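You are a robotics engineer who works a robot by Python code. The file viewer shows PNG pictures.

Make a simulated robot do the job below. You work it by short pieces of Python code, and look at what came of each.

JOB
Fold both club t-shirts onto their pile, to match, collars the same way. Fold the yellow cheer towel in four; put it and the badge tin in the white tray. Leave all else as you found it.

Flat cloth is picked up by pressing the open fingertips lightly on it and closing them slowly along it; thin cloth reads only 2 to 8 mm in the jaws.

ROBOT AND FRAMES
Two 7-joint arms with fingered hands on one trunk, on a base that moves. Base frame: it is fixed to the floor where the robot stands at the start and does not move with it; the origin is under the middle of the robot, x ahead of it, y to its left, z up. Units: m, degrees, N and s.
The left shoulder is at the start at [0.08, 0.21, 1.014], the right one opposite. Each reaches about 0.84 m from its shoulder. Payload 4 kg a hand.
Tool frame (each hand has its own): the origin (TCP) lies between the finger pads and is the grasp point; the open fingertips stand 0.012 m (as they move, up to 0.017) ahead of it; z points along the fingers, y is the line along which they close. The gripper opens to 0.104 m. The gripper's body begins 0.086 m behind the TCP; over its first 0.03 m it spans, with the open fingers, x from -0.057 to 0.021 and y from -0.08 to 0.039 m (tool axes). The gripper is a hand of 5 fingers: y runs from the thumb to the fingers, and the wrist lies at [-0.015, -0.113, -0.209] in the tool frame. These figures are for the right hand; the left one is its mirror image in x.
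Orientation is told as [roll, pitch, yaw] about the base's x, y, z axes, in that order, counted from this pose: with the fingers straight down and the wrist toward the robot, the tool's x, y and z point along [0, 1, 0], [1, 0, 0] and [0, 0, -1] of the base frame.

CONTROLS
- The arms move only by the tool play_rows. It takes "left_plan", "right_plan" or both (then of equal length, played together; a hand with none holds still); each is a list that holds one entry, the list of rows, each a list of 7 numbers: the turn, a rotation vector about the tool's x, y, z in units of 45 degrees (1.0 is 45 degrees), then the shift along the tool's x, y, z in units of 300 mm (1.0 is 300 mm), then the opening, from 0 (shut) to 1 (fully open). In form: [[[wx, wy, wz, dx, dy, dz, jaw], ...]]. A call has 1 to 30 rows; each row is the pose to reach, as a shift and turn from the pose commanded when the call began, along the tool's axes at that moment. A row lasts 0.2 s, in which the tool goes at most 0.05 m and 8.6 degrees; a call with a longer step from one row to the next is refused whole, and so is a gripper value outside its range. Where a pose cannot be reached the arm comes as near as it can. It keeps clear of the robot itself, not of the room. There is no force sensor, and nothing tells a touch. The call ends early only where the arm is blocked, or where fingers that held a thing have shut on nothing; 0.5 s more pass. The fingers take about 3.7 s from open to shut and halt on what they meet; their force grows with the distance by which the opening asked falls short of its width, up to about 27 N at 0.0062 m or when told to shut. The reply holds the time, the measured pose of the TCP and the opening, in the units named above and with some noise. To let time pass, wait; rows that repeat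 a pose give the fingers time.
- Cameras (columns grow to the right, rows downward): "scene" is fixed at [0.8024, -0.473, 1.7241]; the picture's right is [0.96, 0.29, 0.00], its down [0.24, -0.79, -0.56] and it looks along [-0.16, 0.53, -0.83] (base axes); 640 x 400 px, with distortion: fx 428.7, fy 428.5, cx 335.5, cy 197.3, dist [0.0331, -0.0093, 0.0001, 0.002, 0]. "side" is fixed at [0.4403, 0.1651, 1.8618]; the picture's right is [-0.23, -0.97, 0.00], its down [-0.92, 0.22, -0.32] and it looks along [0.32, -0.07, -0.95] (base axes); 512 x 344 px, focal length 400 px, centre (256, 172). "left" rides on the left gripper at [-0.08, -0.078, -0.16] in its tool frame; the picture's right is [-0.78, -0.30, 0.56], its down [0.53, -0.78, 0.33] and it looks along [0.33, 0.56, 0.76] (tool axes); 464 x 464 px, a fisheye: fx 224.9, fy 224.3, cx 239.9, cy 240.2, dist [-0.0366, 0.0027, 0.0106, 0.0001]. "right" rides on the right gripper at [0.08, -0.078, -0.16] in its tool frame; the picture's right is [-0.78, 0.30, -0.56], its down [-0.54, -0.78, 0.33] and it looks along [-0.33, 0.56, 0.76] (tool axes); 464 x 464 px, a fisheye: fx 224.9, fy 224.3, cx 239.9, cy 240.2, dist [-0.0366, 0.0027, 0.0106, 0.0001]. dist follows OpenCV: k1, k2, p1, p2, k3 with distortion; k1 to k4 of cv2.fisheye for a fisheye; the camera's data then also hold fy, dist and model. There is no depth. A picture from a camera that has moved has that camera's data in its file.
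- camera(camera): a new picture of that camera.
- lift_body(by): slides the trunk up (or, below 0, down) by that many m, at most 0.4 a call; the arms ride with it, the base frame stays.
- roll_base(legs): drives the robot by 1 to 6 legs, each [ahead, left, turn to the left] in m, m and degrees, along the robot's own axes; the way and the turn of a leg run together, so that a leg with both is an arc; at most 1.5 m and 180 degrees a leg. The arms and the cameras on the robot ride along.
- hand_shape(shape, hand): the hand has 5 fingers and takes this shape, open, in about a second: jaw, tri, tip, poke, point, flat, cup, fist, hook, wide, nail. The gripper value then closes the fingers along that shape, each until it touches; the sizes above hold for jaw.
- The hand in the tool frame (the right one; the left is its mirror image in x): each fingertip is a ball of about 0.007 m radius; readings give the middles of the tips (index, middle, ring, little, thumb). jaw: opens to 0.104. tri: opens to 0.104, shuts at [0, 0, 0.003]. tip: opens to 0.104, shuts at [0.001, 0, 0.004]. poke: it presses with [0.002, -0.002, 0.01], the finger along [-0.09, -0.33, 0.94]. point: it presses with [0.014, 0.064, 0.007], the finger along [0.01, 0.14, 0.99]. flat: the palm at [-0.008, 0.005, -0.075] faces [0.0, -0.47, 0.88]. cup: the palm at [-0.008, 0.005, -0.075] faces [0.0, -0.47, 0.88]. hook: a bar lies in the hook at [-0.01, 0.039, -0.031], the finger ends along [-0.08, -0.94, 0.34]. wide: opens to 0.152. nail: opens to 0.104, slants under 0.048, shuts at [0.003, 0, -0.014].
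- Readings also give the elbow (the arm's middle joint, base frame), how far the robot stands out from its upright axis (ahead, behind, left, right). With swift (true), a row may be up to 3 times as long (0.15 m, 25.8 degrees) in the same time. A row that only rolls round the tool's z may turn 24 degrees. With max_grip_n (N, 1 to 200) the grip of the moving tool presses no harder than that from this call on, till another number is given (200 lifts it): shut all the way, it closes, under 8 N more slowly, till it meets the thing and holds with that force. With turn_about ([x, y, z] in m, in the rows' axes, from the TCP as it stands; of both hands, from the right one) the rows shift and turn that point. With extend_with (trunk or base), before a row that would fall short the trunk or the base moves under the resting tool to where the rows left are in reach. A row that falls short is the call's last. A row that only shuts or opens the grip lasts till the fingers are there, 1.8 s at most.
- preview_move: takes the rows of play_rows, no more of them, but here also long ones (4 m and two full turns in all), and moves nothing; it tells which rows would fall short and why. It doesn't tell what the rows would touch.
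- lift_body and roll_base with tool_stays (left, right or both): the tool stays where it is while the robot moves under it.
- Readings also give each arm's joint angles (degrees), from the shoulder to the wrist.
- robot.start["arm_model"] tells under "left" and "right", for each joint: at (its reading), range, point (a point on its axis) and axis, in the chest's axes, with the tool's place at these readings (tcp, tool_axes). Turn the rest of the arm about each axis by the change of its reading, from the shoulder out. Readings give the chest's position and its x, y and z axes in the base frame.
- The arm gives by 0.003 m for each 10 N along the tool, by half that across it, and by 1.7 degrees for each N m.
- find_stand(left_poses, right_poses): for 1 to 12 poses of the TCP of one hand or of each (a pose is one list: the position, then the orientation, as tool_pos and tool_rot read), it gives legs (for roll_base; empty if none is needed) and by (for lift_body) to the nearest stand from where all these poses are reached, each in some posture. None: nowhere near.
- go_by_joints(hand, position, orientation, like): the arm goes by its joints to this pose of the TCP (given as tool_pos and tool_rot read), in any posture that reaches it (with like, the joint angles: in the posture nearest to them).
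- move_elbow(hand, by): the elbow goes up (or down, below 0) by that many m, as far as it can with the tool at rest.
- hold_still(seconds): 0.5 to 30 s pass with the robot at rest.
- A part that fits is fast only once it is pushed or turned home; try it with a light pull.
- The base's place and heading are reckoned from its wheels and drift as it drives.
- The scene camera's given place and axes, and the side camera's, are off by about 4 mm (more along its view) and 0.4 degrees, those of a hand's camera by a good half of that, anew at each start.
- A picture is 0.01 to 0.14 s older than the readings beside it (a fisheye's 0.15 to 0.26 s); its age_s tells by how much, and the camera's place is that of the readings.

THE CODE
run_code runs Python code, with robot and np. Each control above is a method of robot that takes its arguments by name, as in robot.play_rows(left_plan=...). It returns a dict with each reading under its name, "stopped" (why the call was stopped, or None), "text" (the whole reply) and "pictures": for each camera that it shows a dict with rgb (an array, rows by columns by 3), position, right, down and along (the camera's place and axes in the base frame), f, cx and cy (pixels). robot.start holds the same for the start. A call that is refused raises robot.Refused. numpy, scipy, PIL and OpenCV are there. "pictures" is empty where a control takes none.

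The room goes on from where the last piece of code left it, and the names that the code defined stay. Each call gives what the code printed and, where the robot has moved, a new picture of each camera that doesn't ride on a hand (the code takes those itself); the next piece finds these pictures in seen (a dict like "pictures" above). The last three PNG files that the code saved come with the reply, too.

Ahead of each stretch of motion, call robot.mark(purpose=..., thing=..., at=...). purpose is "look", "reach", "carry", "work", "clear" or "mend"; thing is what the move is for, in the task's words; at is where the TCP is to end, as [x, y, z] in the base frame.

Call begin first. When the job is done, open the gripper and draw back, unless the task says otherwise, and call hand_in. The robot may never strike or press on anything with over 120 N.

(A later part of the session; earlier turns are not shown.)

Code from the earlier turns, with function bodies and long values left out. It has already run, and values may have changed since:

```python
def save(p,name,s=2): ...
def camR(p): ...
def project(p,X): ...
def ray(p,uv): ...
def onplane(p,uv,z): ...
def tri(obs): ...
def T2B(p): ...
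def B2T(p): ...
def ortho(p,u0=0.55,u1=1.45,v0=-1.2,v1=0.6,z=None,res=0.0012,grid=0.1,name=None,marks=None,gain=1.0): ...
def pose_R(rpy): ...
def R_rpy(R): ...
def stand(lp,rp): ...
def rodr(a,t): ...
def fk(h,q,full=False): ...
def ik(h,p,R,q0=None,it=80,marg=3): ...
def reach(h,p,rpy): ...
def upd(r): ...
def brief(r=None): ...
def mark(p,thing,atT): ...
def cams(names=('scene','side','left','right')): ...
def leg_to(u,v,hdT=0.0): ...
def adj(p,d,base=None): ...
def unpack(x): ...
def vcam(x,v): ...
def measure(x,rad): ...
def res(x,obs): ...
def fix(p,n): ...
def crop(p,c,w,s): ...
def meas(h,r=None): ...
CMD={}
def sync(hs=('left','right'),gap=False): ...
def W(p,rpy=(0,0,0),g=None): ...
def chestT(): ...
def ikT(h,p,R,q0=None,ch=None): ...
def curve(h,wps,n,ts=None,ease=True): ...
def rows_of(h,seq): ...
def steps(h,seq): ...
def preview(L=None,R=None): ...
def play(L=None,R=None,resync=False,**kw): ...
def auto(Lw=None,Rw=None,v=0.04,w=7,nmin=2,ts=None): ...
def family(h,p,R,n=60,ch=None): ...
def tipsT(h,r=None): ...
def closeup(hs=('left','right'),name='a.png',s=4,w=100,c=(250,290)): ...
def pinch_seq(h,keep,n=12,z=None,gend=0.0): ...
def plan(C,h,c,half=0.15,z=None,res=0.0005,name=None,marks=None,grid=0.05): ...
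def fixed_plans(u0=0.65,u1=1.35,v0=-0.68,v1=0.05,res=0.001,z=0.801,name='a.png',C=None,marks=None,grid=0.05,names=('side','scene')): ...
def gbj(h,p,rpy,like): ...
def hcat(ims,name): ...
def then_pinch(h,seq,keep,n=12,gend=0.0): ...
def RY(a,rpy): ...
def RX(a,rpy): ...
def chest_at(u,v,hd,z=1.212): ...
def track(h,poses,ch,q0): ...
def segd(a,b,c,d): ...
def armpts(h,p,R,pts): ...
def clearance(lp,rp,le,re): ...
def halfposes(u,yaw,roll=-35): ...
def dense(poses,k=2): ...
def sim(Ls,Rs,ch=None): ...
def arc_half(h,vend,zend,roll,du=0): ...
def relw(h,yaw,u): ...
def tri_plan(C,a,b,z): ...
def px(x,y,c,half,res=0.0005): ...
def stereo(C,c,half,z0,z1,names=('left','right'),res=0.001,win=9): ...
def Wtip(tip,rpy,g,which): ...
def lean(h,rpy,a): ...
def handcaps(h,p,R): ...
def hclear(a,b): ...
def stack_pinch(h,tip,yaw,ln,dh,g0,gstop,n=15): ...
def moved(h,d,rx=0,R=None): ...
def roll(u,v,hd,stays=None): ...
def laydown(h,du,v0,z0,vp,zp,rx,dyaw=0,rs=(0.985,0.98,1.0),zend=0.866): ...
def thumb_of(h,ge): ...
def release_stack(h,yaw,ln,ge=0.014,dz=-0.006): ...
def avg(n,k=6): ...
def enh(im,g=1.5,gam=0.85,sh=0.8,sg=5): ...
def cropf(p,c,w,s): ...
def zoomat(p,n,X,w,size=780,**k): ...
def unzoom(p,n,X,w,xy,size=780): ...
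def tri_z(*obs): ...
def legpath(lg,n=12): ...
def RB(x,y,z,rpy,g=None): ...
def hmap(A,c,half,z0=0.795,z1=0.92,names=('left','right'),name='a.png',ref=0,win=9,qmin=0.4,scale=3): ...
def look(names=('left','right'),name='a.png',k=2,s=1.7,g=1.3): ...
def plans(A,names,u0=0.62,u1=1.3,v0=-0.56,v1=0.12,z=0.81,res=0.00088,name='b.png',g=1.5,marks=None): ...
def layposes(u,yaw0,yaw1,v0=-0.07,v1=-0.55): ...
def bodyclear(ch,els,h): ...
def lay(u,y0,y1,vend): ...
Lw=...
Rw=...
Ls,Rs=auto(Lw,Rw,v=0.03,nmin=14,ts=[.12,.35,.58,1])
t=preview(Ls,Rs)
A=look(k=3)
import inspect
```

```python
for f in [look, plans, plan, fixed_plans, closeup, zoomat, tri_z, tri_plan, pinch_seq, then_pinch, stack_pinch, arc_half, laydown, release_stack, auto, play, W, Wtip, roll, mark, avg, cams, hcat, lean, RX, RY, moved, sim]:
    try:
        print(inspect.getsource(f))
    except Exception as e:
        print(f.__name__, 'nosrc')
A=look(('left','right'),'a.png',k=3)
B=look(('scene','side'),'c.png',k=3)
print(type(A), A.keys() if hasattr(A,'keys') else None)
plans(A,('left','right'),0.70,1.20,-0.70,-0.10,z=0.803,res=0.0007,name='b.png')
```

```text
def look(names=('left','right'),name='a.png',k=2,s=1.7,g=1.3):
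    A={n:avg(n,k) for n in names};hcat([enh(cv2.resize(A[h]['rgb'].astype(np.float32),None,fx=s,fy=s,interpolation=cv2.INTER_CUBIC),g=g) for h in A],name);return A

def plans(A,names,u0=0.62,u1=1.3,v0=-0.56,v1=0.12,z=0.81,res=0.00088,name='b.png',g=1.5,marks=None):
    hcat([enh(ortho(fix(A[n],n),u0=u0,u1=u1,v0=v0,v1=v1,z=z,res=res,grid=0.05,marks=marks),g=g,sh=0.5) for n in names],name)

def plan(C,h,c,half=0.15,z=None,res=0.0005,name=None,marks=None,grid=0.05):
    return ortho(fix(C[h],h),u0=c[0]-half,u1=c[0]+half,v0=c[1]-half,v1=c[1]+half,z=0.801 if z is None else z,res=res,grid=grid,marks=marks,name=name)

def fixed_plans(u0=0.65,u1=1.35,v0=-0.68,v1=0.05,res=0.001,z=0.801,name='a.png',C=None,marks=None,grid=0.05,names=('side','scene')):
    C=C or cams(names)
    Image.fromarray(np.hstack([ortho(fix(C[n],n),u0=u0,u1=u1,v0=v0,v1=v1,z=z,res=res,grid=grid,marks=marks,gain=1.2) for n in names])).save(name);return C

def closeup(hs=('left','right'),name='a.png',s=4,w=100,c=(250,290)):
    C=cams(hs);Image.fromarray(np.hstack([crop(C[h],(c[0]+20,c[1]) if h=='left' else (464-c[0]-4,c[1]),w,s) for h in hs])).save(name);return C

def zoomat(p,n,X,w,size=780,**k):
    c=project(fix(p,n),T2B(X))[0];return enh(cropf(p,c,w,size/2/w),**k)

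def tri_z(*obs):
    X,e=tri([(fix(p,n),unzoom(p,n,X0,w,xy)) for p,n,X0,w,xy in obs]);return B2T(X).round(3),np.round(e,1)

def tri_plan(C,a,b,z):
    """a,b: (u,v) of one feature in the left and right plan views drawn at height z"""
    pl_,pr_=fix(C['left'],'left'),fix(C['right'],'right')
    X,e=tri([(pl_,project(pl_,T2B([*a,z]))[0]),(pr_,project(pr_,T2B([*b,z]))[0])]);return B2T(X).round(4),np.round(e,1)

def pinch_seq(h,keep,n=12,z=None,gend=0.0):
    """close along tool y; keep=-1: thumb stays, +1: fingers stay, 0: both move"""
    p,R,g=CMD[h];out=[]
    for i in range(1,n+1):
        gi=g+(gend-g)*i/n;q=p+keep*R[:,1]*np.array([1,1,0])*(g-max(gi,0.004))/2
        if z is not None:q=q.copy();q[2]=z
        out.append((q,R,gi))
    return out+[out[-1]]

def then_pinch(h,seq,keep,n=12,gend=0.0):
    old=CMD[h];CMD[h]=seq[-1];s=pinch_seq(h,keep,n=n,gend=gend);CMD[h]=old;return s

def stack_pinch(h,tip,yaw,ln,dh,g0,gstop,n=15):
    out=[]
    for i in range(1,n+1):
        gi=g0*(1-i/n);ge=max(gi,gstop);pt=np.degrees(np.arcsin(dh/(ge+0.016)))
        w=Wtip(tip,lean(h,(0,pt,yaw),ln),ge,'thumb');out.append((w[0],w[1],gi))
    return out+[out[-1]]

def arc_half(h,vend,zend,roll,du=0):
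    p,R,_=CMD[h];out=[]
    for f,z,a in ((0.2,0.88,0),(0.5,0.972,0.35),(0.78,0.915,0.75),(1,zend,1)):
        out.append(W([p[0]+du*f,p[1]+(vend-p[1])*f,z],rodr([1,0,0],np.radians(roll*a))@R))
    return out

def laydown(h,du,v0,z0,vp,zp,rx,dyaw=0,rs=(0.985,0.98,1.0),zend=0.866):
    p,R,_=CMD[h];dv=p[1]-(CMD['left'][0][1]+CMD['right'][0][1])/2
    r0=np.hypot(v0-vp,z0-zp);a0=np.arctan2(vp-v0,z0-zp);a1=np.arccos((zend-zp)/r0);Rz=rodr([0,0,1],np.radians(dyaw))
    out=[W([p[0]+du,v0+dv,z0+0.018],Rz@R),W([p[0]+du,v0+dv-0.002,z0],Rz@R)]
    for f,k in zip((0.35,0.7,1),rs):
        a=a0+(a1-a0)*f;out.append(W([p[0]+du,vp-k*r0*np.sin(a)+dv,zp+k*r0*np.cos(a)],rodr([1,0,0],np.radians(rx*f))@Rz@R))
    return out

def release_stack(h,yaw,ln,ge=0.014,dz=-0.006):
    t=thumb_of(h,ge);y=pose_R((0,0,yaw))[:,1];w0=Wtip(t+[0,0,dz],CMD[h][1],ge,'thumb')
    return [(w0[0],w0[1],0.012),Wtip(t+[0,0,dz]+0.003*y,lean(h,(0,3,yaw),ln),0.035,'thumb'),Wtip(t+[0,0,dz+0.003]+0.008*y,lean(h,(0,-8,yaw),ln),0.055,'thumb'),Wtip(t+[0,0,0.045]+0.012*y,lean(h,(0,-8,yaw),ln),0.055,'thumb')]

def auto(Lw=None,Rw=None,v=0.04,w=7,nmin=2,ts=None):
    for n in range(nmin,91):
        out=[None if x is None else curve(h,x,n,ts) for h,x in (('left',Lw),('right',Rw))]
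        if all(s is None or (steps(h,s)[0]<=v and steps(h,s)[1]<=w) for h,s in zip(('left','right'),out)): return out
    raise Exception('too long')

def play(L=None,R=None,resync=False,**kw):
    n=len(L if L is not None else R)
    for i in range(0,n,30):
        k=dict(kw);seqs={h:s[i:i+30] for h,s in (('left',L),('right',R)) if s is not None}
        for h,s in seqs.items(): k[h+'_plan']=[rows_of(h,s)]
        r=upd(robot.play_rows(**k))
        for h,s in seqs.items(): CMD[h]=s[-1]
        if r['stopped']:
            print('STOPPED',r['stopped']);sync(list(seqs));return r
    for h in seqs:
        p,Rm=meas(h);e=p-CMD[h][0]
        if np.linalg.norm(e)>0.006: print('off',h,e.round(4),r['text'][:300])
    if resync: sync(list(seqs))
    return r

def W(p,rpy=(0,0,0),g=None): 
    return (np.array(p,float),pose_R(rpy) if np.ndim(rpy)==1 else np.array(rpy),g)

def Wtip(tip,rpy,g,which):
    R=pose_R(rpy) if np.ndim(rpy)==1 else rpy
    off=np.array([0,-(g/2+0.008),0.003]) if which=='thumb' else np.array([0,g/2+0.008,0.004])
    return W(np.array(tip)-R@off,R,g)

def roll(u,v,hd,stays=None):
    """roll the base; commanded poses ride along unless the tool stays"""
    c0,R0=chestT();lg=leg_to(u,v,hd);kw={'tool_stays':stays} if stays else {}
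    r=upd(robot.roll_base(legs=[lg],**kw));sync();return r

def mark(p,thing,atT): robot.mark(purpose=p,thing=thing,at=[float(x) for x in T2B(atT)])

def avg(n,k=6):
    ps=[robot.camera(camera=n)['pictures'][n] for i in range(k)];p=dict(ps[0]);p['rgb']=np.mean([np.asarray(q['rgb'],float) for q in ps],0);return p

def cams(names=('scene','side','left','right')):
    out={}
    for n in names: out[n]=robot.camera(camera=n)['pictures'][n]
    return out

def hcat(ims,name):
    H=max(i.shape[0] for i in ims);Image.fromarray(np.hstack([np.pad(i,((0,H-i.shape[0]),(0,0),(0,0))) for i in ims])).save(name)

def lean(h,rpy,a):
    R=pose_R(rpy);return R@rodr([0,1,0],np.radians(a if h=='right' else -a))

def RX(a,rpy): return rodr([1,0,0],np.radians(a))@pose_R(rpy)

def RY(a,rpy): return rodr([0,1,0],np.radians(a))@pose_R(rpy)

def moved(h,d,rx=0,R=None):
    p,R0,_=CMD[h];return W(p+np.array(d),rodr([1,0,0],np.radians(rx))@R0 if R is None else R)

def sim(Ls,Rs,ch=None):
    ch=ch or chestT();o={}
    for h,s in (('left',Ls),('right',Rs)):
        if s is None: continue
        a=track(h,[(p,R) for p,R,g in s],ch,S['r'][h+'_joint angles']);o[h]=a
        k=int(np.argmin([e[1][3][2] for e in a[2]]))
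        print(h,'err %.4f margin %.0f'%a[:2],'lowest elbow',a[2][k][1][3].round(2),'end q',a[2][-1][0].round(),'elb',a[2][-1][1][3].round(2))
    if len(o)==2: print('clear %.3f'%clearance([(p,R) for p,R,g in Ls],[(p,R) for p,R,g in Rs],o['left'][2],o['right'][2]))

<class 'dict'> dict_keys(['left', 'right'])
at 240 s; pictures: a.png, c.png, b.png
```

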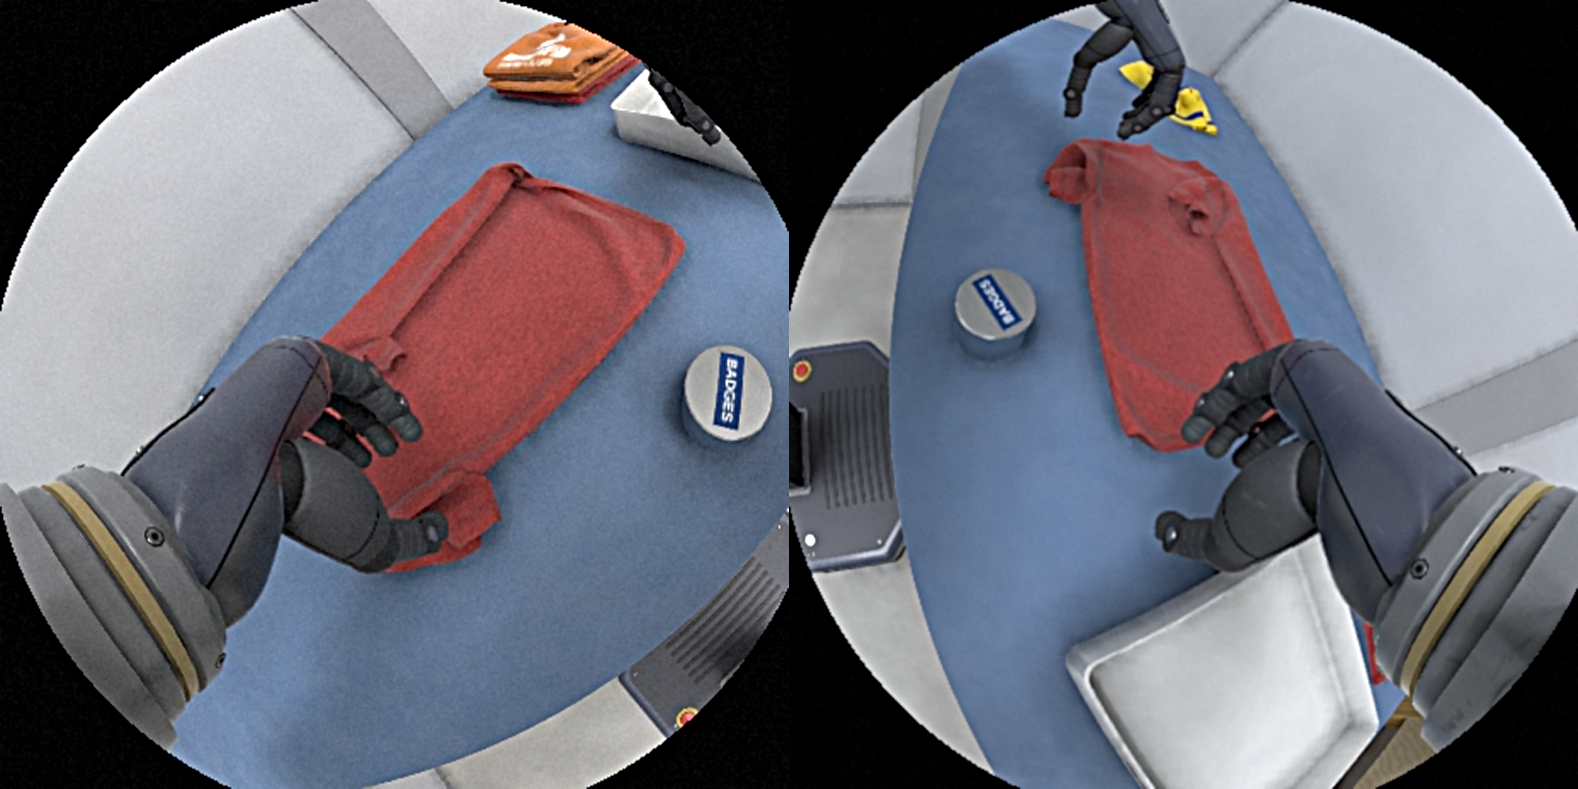

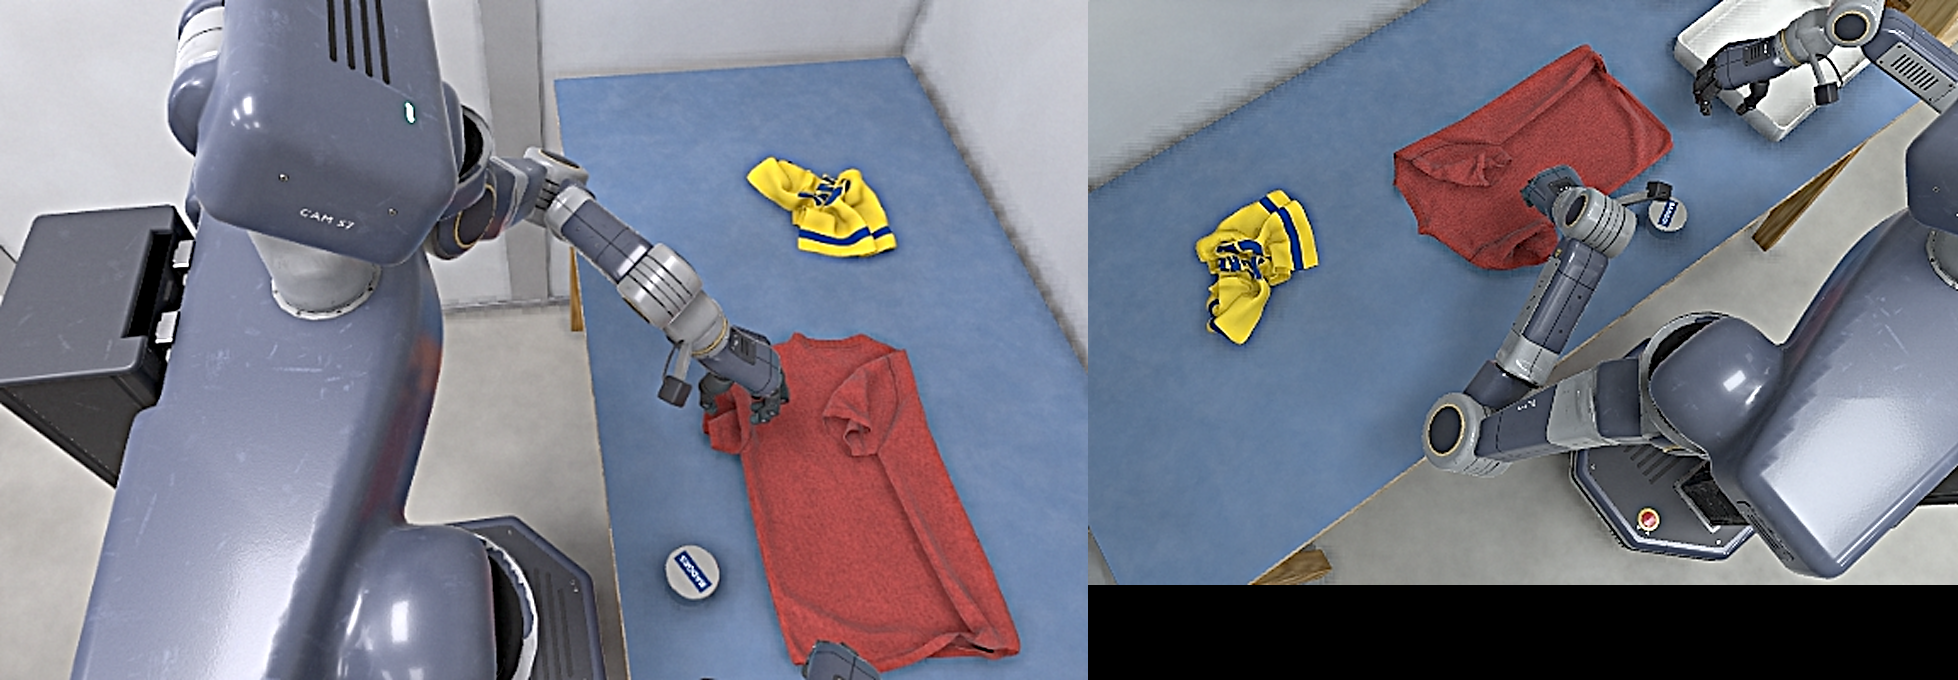

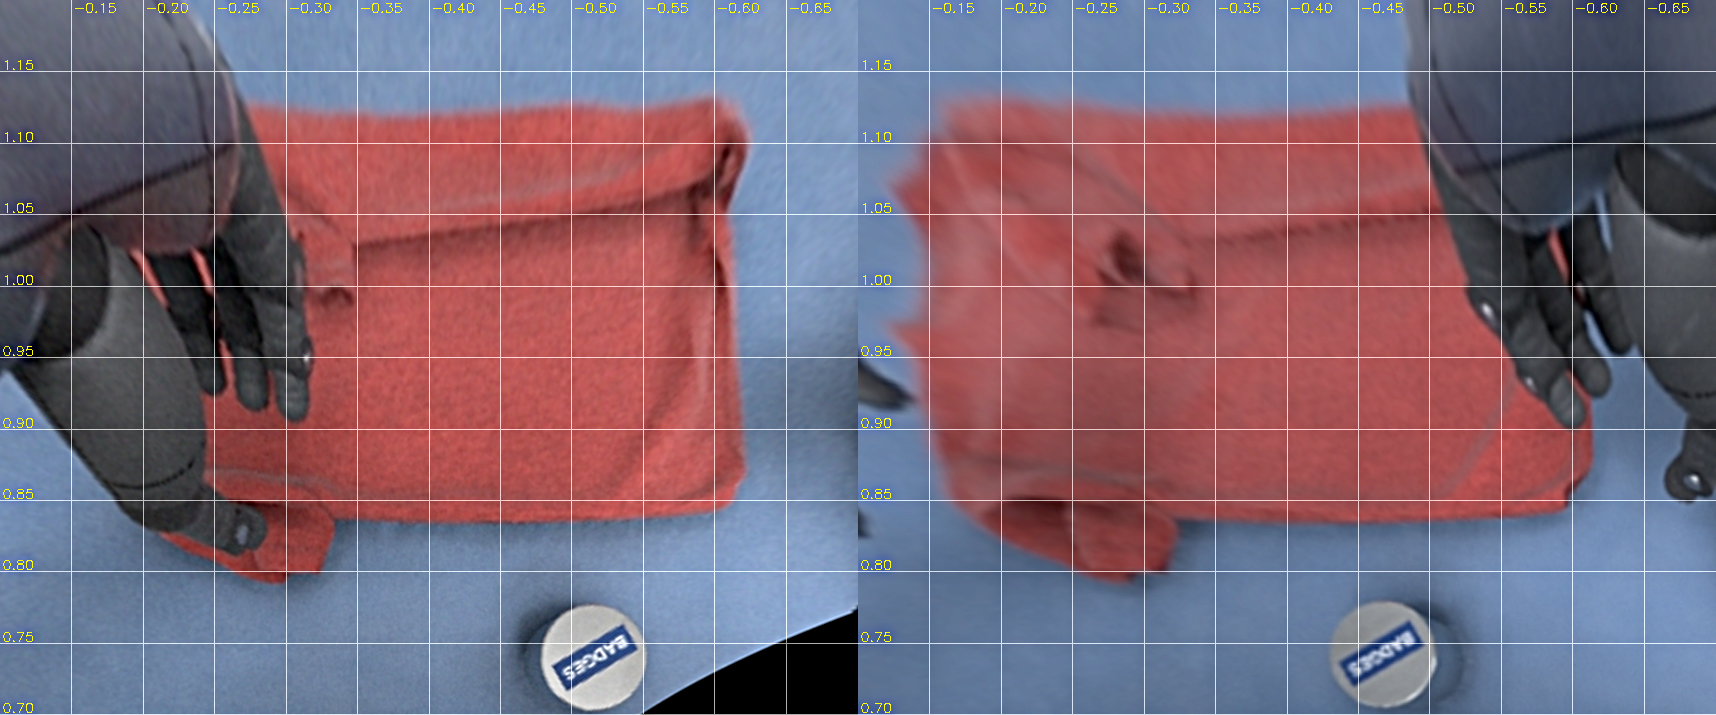

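```python
A={n:avg(n,8) for n in ('left','right','scene','side')}
X=[0.825,-0.275,0.812]
hcat([zoomat(A['left'],'left',X,65,size=700,g=1.5),zoomat(A['right'],'right',X,35,size=700,g=1.5)],'a.png')
hcat([zoomat(A['scene'],'scene',[0.82,-0.29,0.812],45,size=700,g=1.5),zoomat(A['side'],'side',[0.83,-0.26,0.812],40,size=700,g=1.5)],'b.png')
X=[0.87,-0.59,0.805]
hcat([zoomat(A['left'],'left',X,40,size=600,g=1.5),zoomat(A['right'],'right',X,45,size=600,g=1.5),zoomat(A['side'],'side',[0.86,-0.6,0.805],30,size=600,g=1.5)],'c.png')
```

```text
at 240 s; pictures: a.png, b.png, c.png
```

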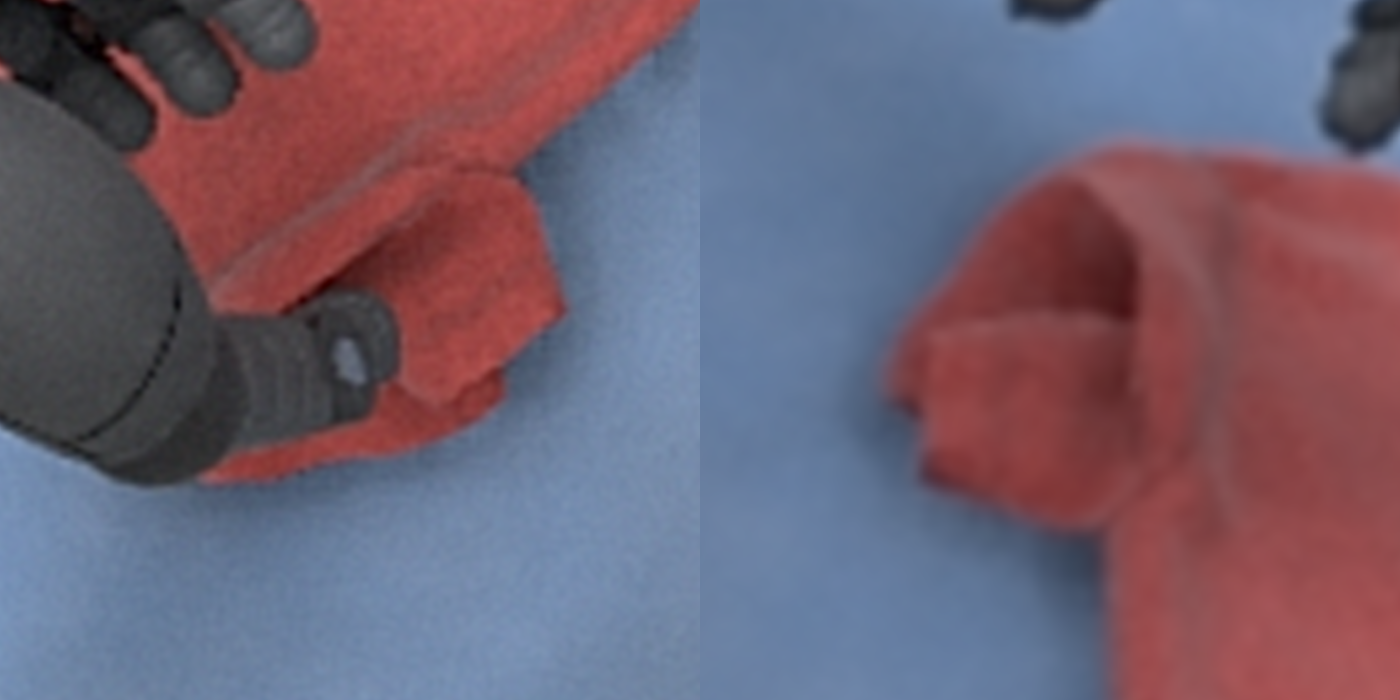

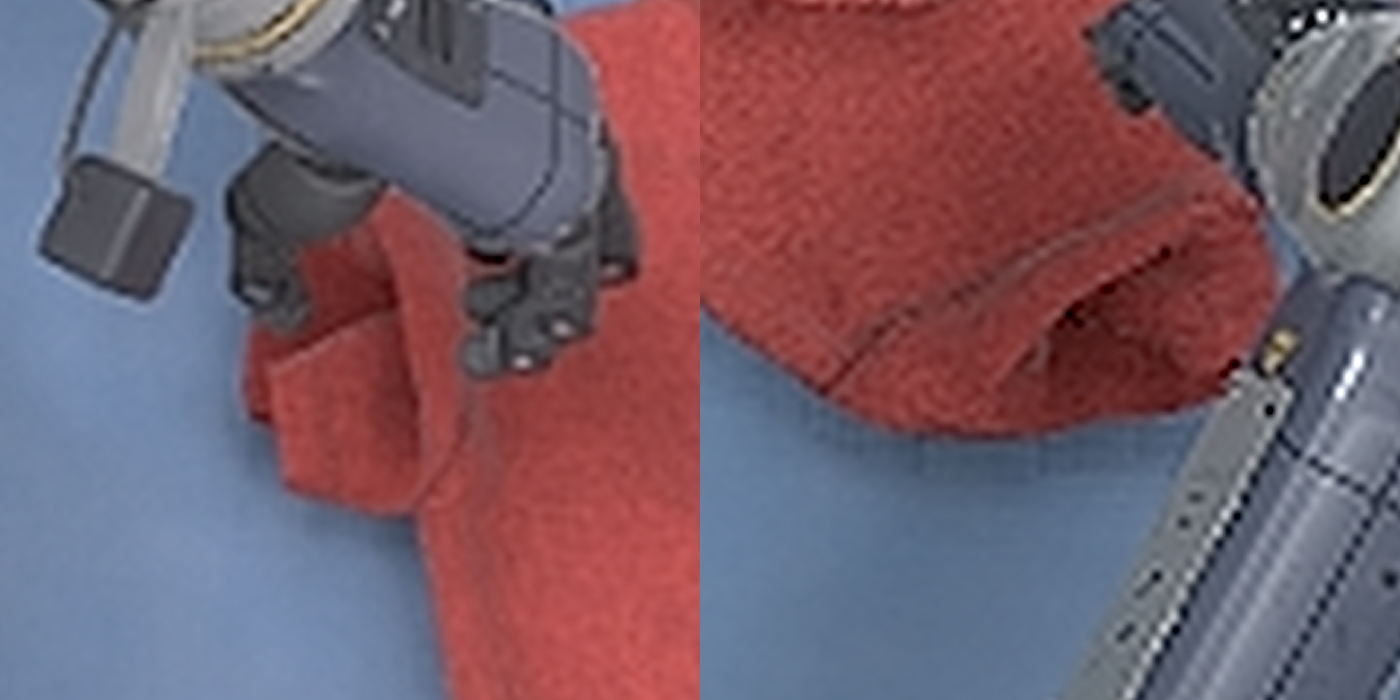

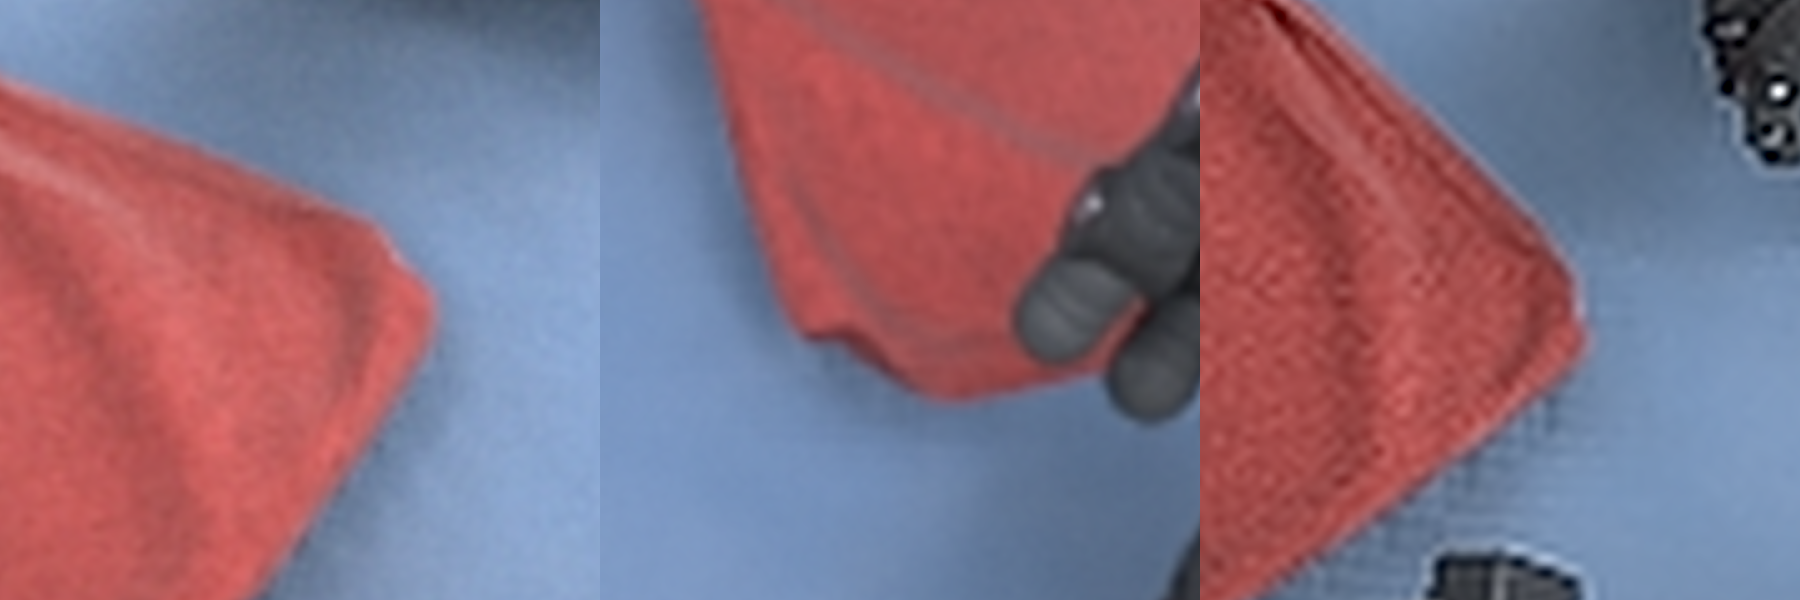

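```python
def tz(*obs):
    o=[]
    for p,n,X0,w,size,xy in obs:
        c=project(fix(p,n),T2B(X0))[0]
        o.append((p,n,X0,w,(np.array(xy)*780/size)))
    return tri_z(*o)
X=[0.825,-0.275,0.812]
for nm,a,b in [('tip',(497,372),(207,408)),('flapc1',(563,312),(222,478)),('flapc2',(447,405),(228,335)),('armpit',(520,170),(412,520)),('tip2',(500,402),(188,380))]:
    print(nm,tz((A['left'],'left',X,65,700,a),(A['right'],'right',X,35,700,b)))
X=[0.87,-0.59,0.805]
for nm,a,b in [('c1',(436,305),(205,333)),('c2',(375,228),(335,398))]:
    print(nm,tz((A['left'],'left',X,40,600,a),(A['right'],'right',X,45,600,b)))
hcat([enh(plan(A,h,(0.85,-0.27),half=0.11,z=0.812,res=0.0003,grid=0.02),g=1.5) for h in ('left','right')],'a.png')
hcat([enh(plan(A,h,(0.88,-0.58),half=0.09,z=0.805,res=0.00025,grid=0.02),g=1.5) for h in ('left','right')],'b.png')
```

```text
tip (array([ 0.795, -0.303,  0.812]), array([0.8, 0.5]))
flapc1 (array([ 0.797, -0.325,  0.812]), array([0.2, 0.1]))
flapc2 (array([ 0.794, -0.292,  0.822]), array([0.2, 0.1]))
armpit (array([ 0.83 , -0.338,  0.819]), array([1. , 0.7]))
tip2 (array([ 0.788, -0.301,  0.816]), array([0.2, 0.1]))
c1 (array([ 0.839, -0.598,  0.817]), array([0.4, 0.4]))
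c2 (array([ 0.866, -0.614,  0.812]), array([1.3, 1.4]))
at 240 s; pictures: a.png, b.png
```

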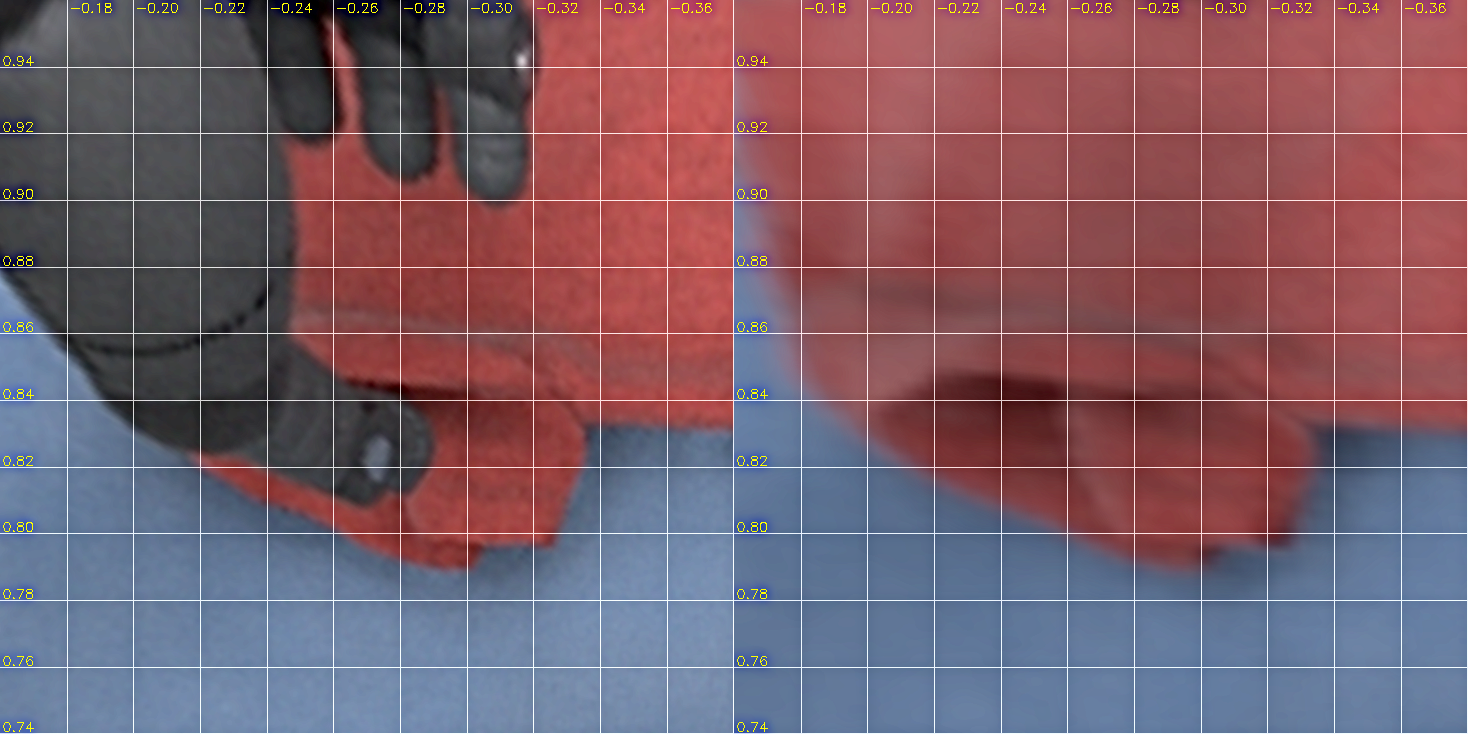

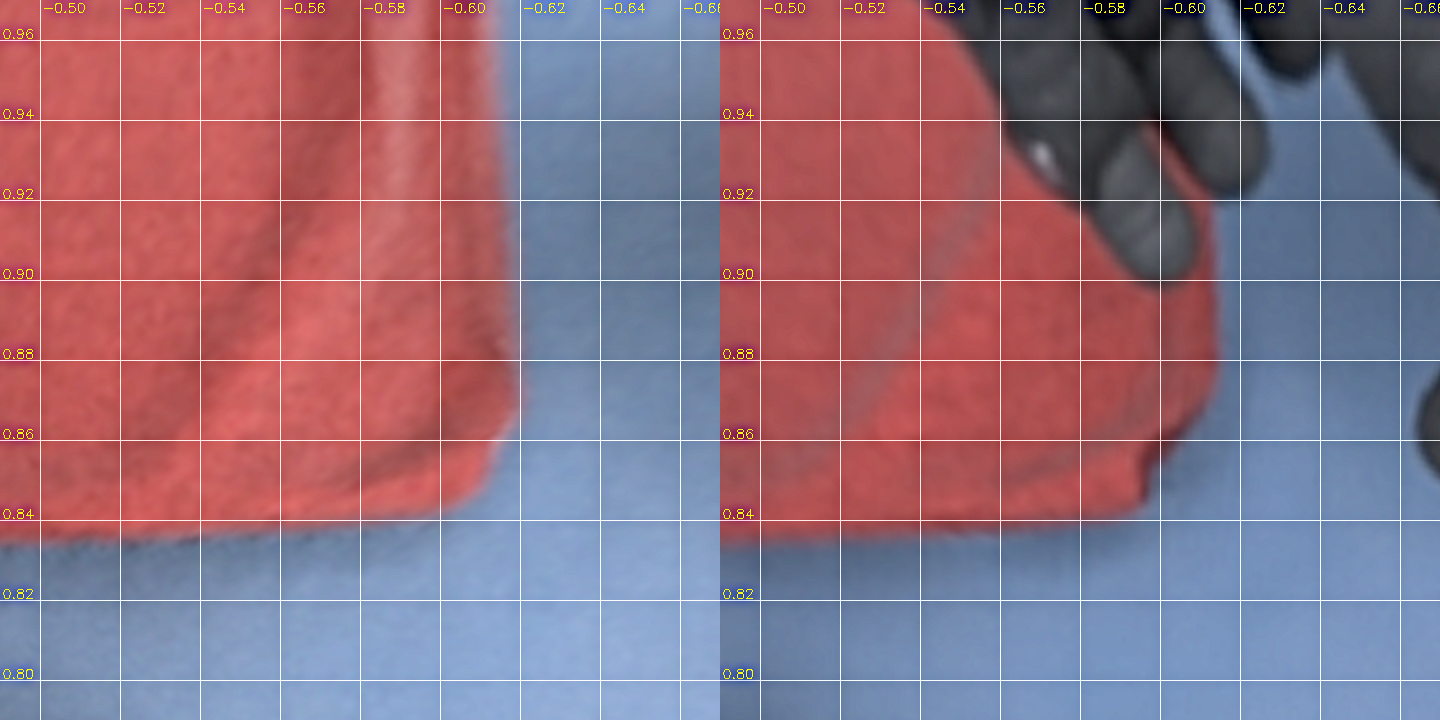

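```python
gL,gR=0.036,0.036
wl=Wtip([0.777,-0.293,0.8072],(0,-2.5,-10),gL,'thumb'); wr=Wtip([0.844,-0.615,0.8062],(0,-2.2,68),gR,'thumb')
print(wl[0].round(4),wr[0].round(4))
Lw=[W(wl[0]+[0,0,0.035],wl[1],gL),wl]; Rw=[W(wr[0]+[0,0,0.035],wr[1],gR),wr]
Ls,Rs=auto(Lw,Rw,v=0.025,w=6)
Ls=Ls+then_pinch('left',Ls,0.75); Rs=Rs+then_pinch('right',Rs,0.75)
print(len(Ls),preview(Ls[:30],Rs[:30])); sim(Ls,Rs)
```

```text
[ 0.8025 -0.2975  0.8113] [ 0.8537 -0.591   0.8102]
20 every row is in reach
left fingertips at the last pose, as now bent (base frame): [[0.896, 0.036, 0.808], [0.892, 0.052, 0.808], [0.888, 0.068, 0.812], [0.886, 0.084, 0.824], [0.842, 0.03, 0.806]]
right fingertips at the last pose, as now bent (base frame): [[1.01, -0.179, 0.807], [1.027, -0.179, 0.807], [1.044, -0.179, 0.811], [1.059, -0.176, 0.823], [1.016, -0.234, 0.806]]
left err 0.0000 margin 24 lowest elbow [ 0.52 -0.02  1.  ] end q [  69.   42. -116.  113.    8.  -62.   50.] elb [ 0.52 -0.02  1.  ]
right err 0.0000 margin 23 lowest elbow [ 0.57 -0.85  1.  ] end q [ 70.  46. -93.  92.  74. -61. -49.] elb [ 0.57 -0.85  1.  ]
clear 0.215
at 240 s; pictures: scene, side
```

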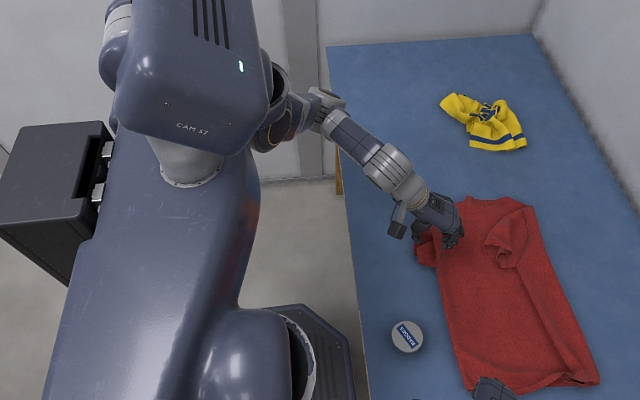

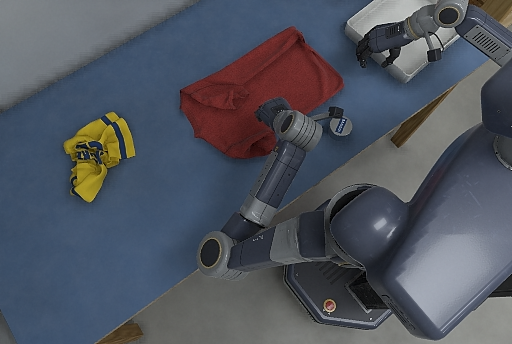

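```python
wl=Wtip([0.777,-0.293,0.8068],(0,-3.8,-10),gL,'thumb'); wr=Wtip([0.844,-0.615,0.8060],(0,-2.5,68),gR,'thumb')
Lw=[W(wl[0]+[0,0,0.035],wl[1],gL),wl]; Rw=[W(wr[0]+[0,0,0.035],wr[1],gR),wr]
Ls,Rs=auto(Lw,Rw,v=0.025,w=6)
Ls=Ls+then_pinch('left',Ls,0.75); Rs=Rs+then_pinch('right',Rs,0.75)
mark('reach','red club t-shirt',Ls[-1][0])
r=play(Ls,Rs); brief()
C=closeup(s=4,w=100)
print(CMD['left'][0],CMD['right'][0])
```

```text
left T [ 0.8149 -0.2995  0.8136] rpyT [ -0.   -4.2 -10.3] gap 0.0057 q [71.0, 42.2, -118.4, 113.6, 6.0, -60.8, 49.7] elb [ 0.52 -0.02  1.  ]
right T [ 0.859  -0.5796  0.8113] rpyT [-0.1 -2.7 68. ] gap 0.0095 q [70.1, 45.2, -92.7, 92.5, 73.8, -61.1, -48.9] elb [ 0.56 -0.85  1.  ]
base T [ 0.403 -0.436] 3.3 chest z 1.2128 clock 245.1 stopped None
[ 0.81414462 -0.2995496   0.81151653] [ 0.85817248 -0.57992188  0.81013125]
at 245 s; pictures: scene, side, a.png
```

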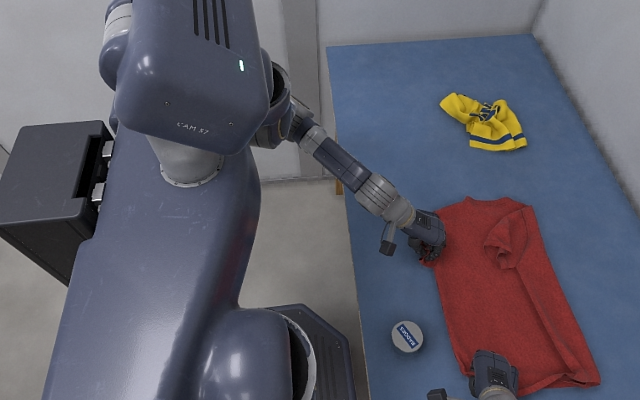

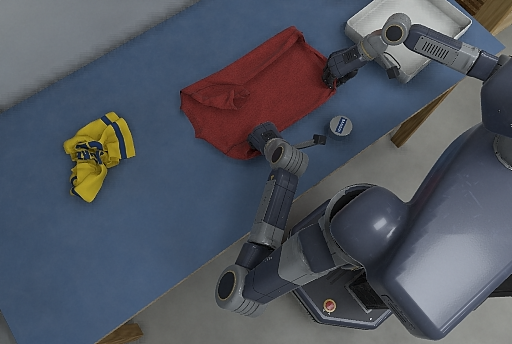

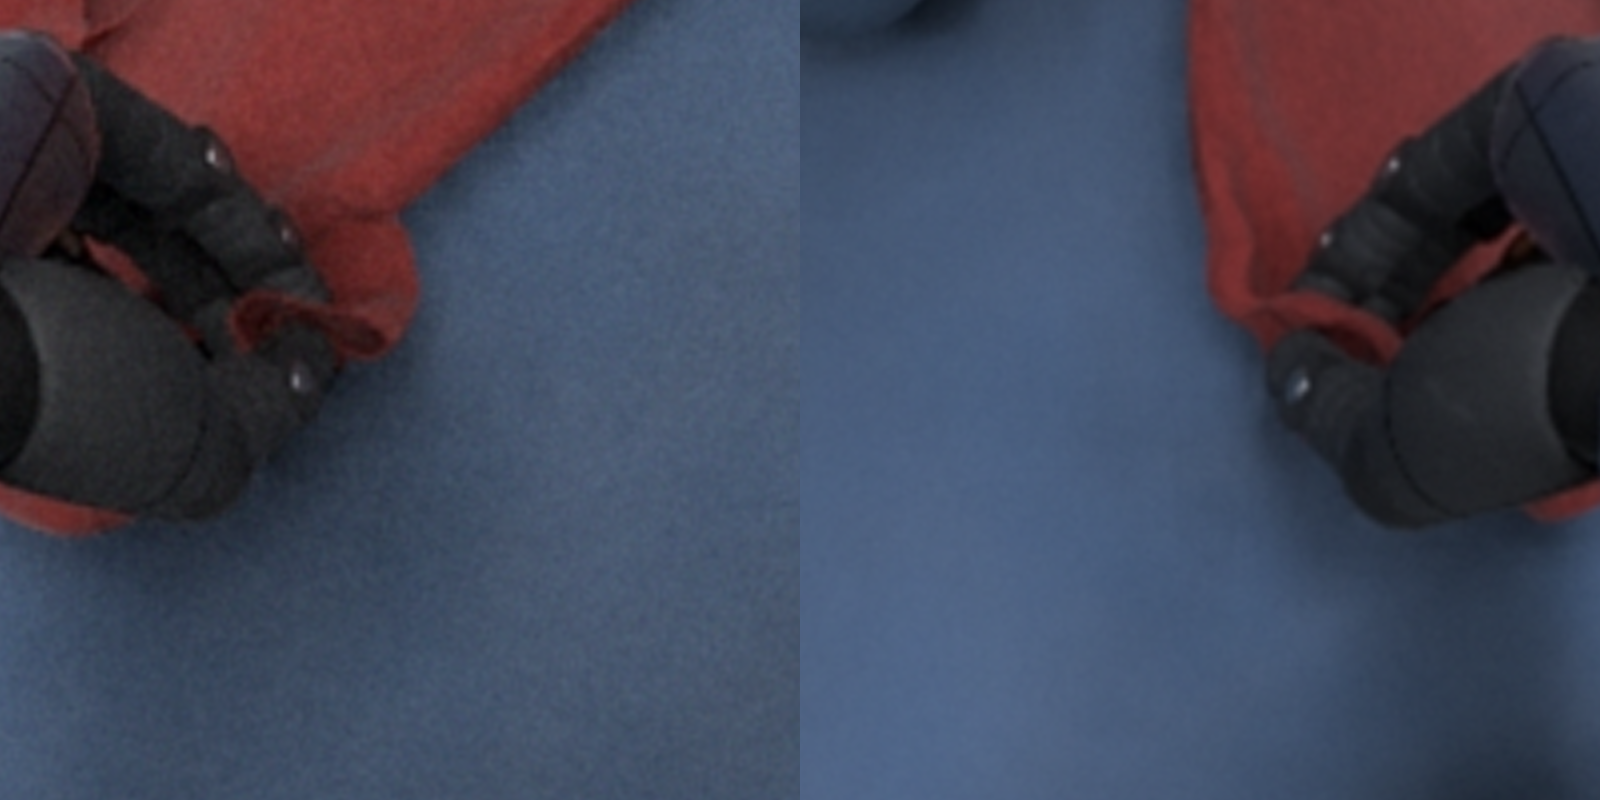

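```python
Lw=[W([0.835,-0.298,0.858],(0,-2,-9)),W([0.905,-0.295,0.893],(0,6,-7)),W([0.975,-0.293,0.872],(0,15,-5))]
Rw=[W([0.869,-0.580,0.834],(0,-2.5,68)),W([0.905,-0.580,0.850],RY(-3,(0,-2,70))),W([0.942,-0.580,0.842],RY(-6,(0,-1,72)))]
print(pose_R((0,15,0))[:,2], RY(10,(0,0,70))[:,2], RY(-10,(0,0,70))[:,2])
```

```text
[-0.25881905  0.         -0.96592583] [-0.17364818  0.         -0.98480775] [ 0.17364818  0.         -0.98480775]
at 245 s; pictures: none, as the robot has not moved
```

```python
Rw=[W([0.869,-0.580,0.834],(0,-2.5,68)),W([0.905,-0.580,0.850],RY(3,(0,-2,70))),W([0.942,-0.580,0.842],RY(7,(0,-1,72)))]
Ls,Rs=auto(Lw,Rw,v=0.025,w=6,ts=[0.3,0.66,1])
print(len(Ls),preview(Ls,Rs)[:60]); sim(Ls,Rs)
mark('work','red club t-shirt',Ls[-1][0])
r=play(Ls,Rs); brief()
A=look(('left','right'),'a.png',k=2)
plans(A,('left','right'),0.75,1.20,-0.70,-0.10,z=0.805,res=0.0007,name='b.png')
C=fixed_plans(0.75,1.2,-0.7,-0.1,res=0.0007,z=0.805,name='c.png')
```

```text
13 every row is in reach
left fingertips at the last pose, as n
left err 0.0000 margin 31 lowest elbow [ 0.52 -0.02  1.  ] end q [ 26.  62. -73.  72.  46. -77.  33.] elb [ 0.69 -0.08  1.06]
right err 0.0002 margin 37 lowest elbow [ 0.57 -0.85  1.  ] end q [ 45.  58. -78.  67.  89. -70. -54.] elb [ 0.67 -0.82  1.05]
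clear 0.184
left T [ 0.9762 -0.2932  0.8719] rpyT [-0.1 14.8 -5. ] gap 0.0011 q [26.6, 61.8, -74.1, 73.1, 46.2, -76.6, 33.6] elb [ 0.69 -0.08  1.07]
right T [ 0.9435 -0.5797  0.8419] rpyT [ 6.6  1.1 72. ] gap 0.0092 q [45.3, 58.2, -77.9, 67.8, 88.6, -70.0, -53.4] elb [ 0.67 -0.83  1.05]
base T [ 0.403 -0.436] 3.3 chest z 1.2127 clock 248.5 stopped None
at 249 s; pictures: scene, side, a.png, b.png, c.png
```

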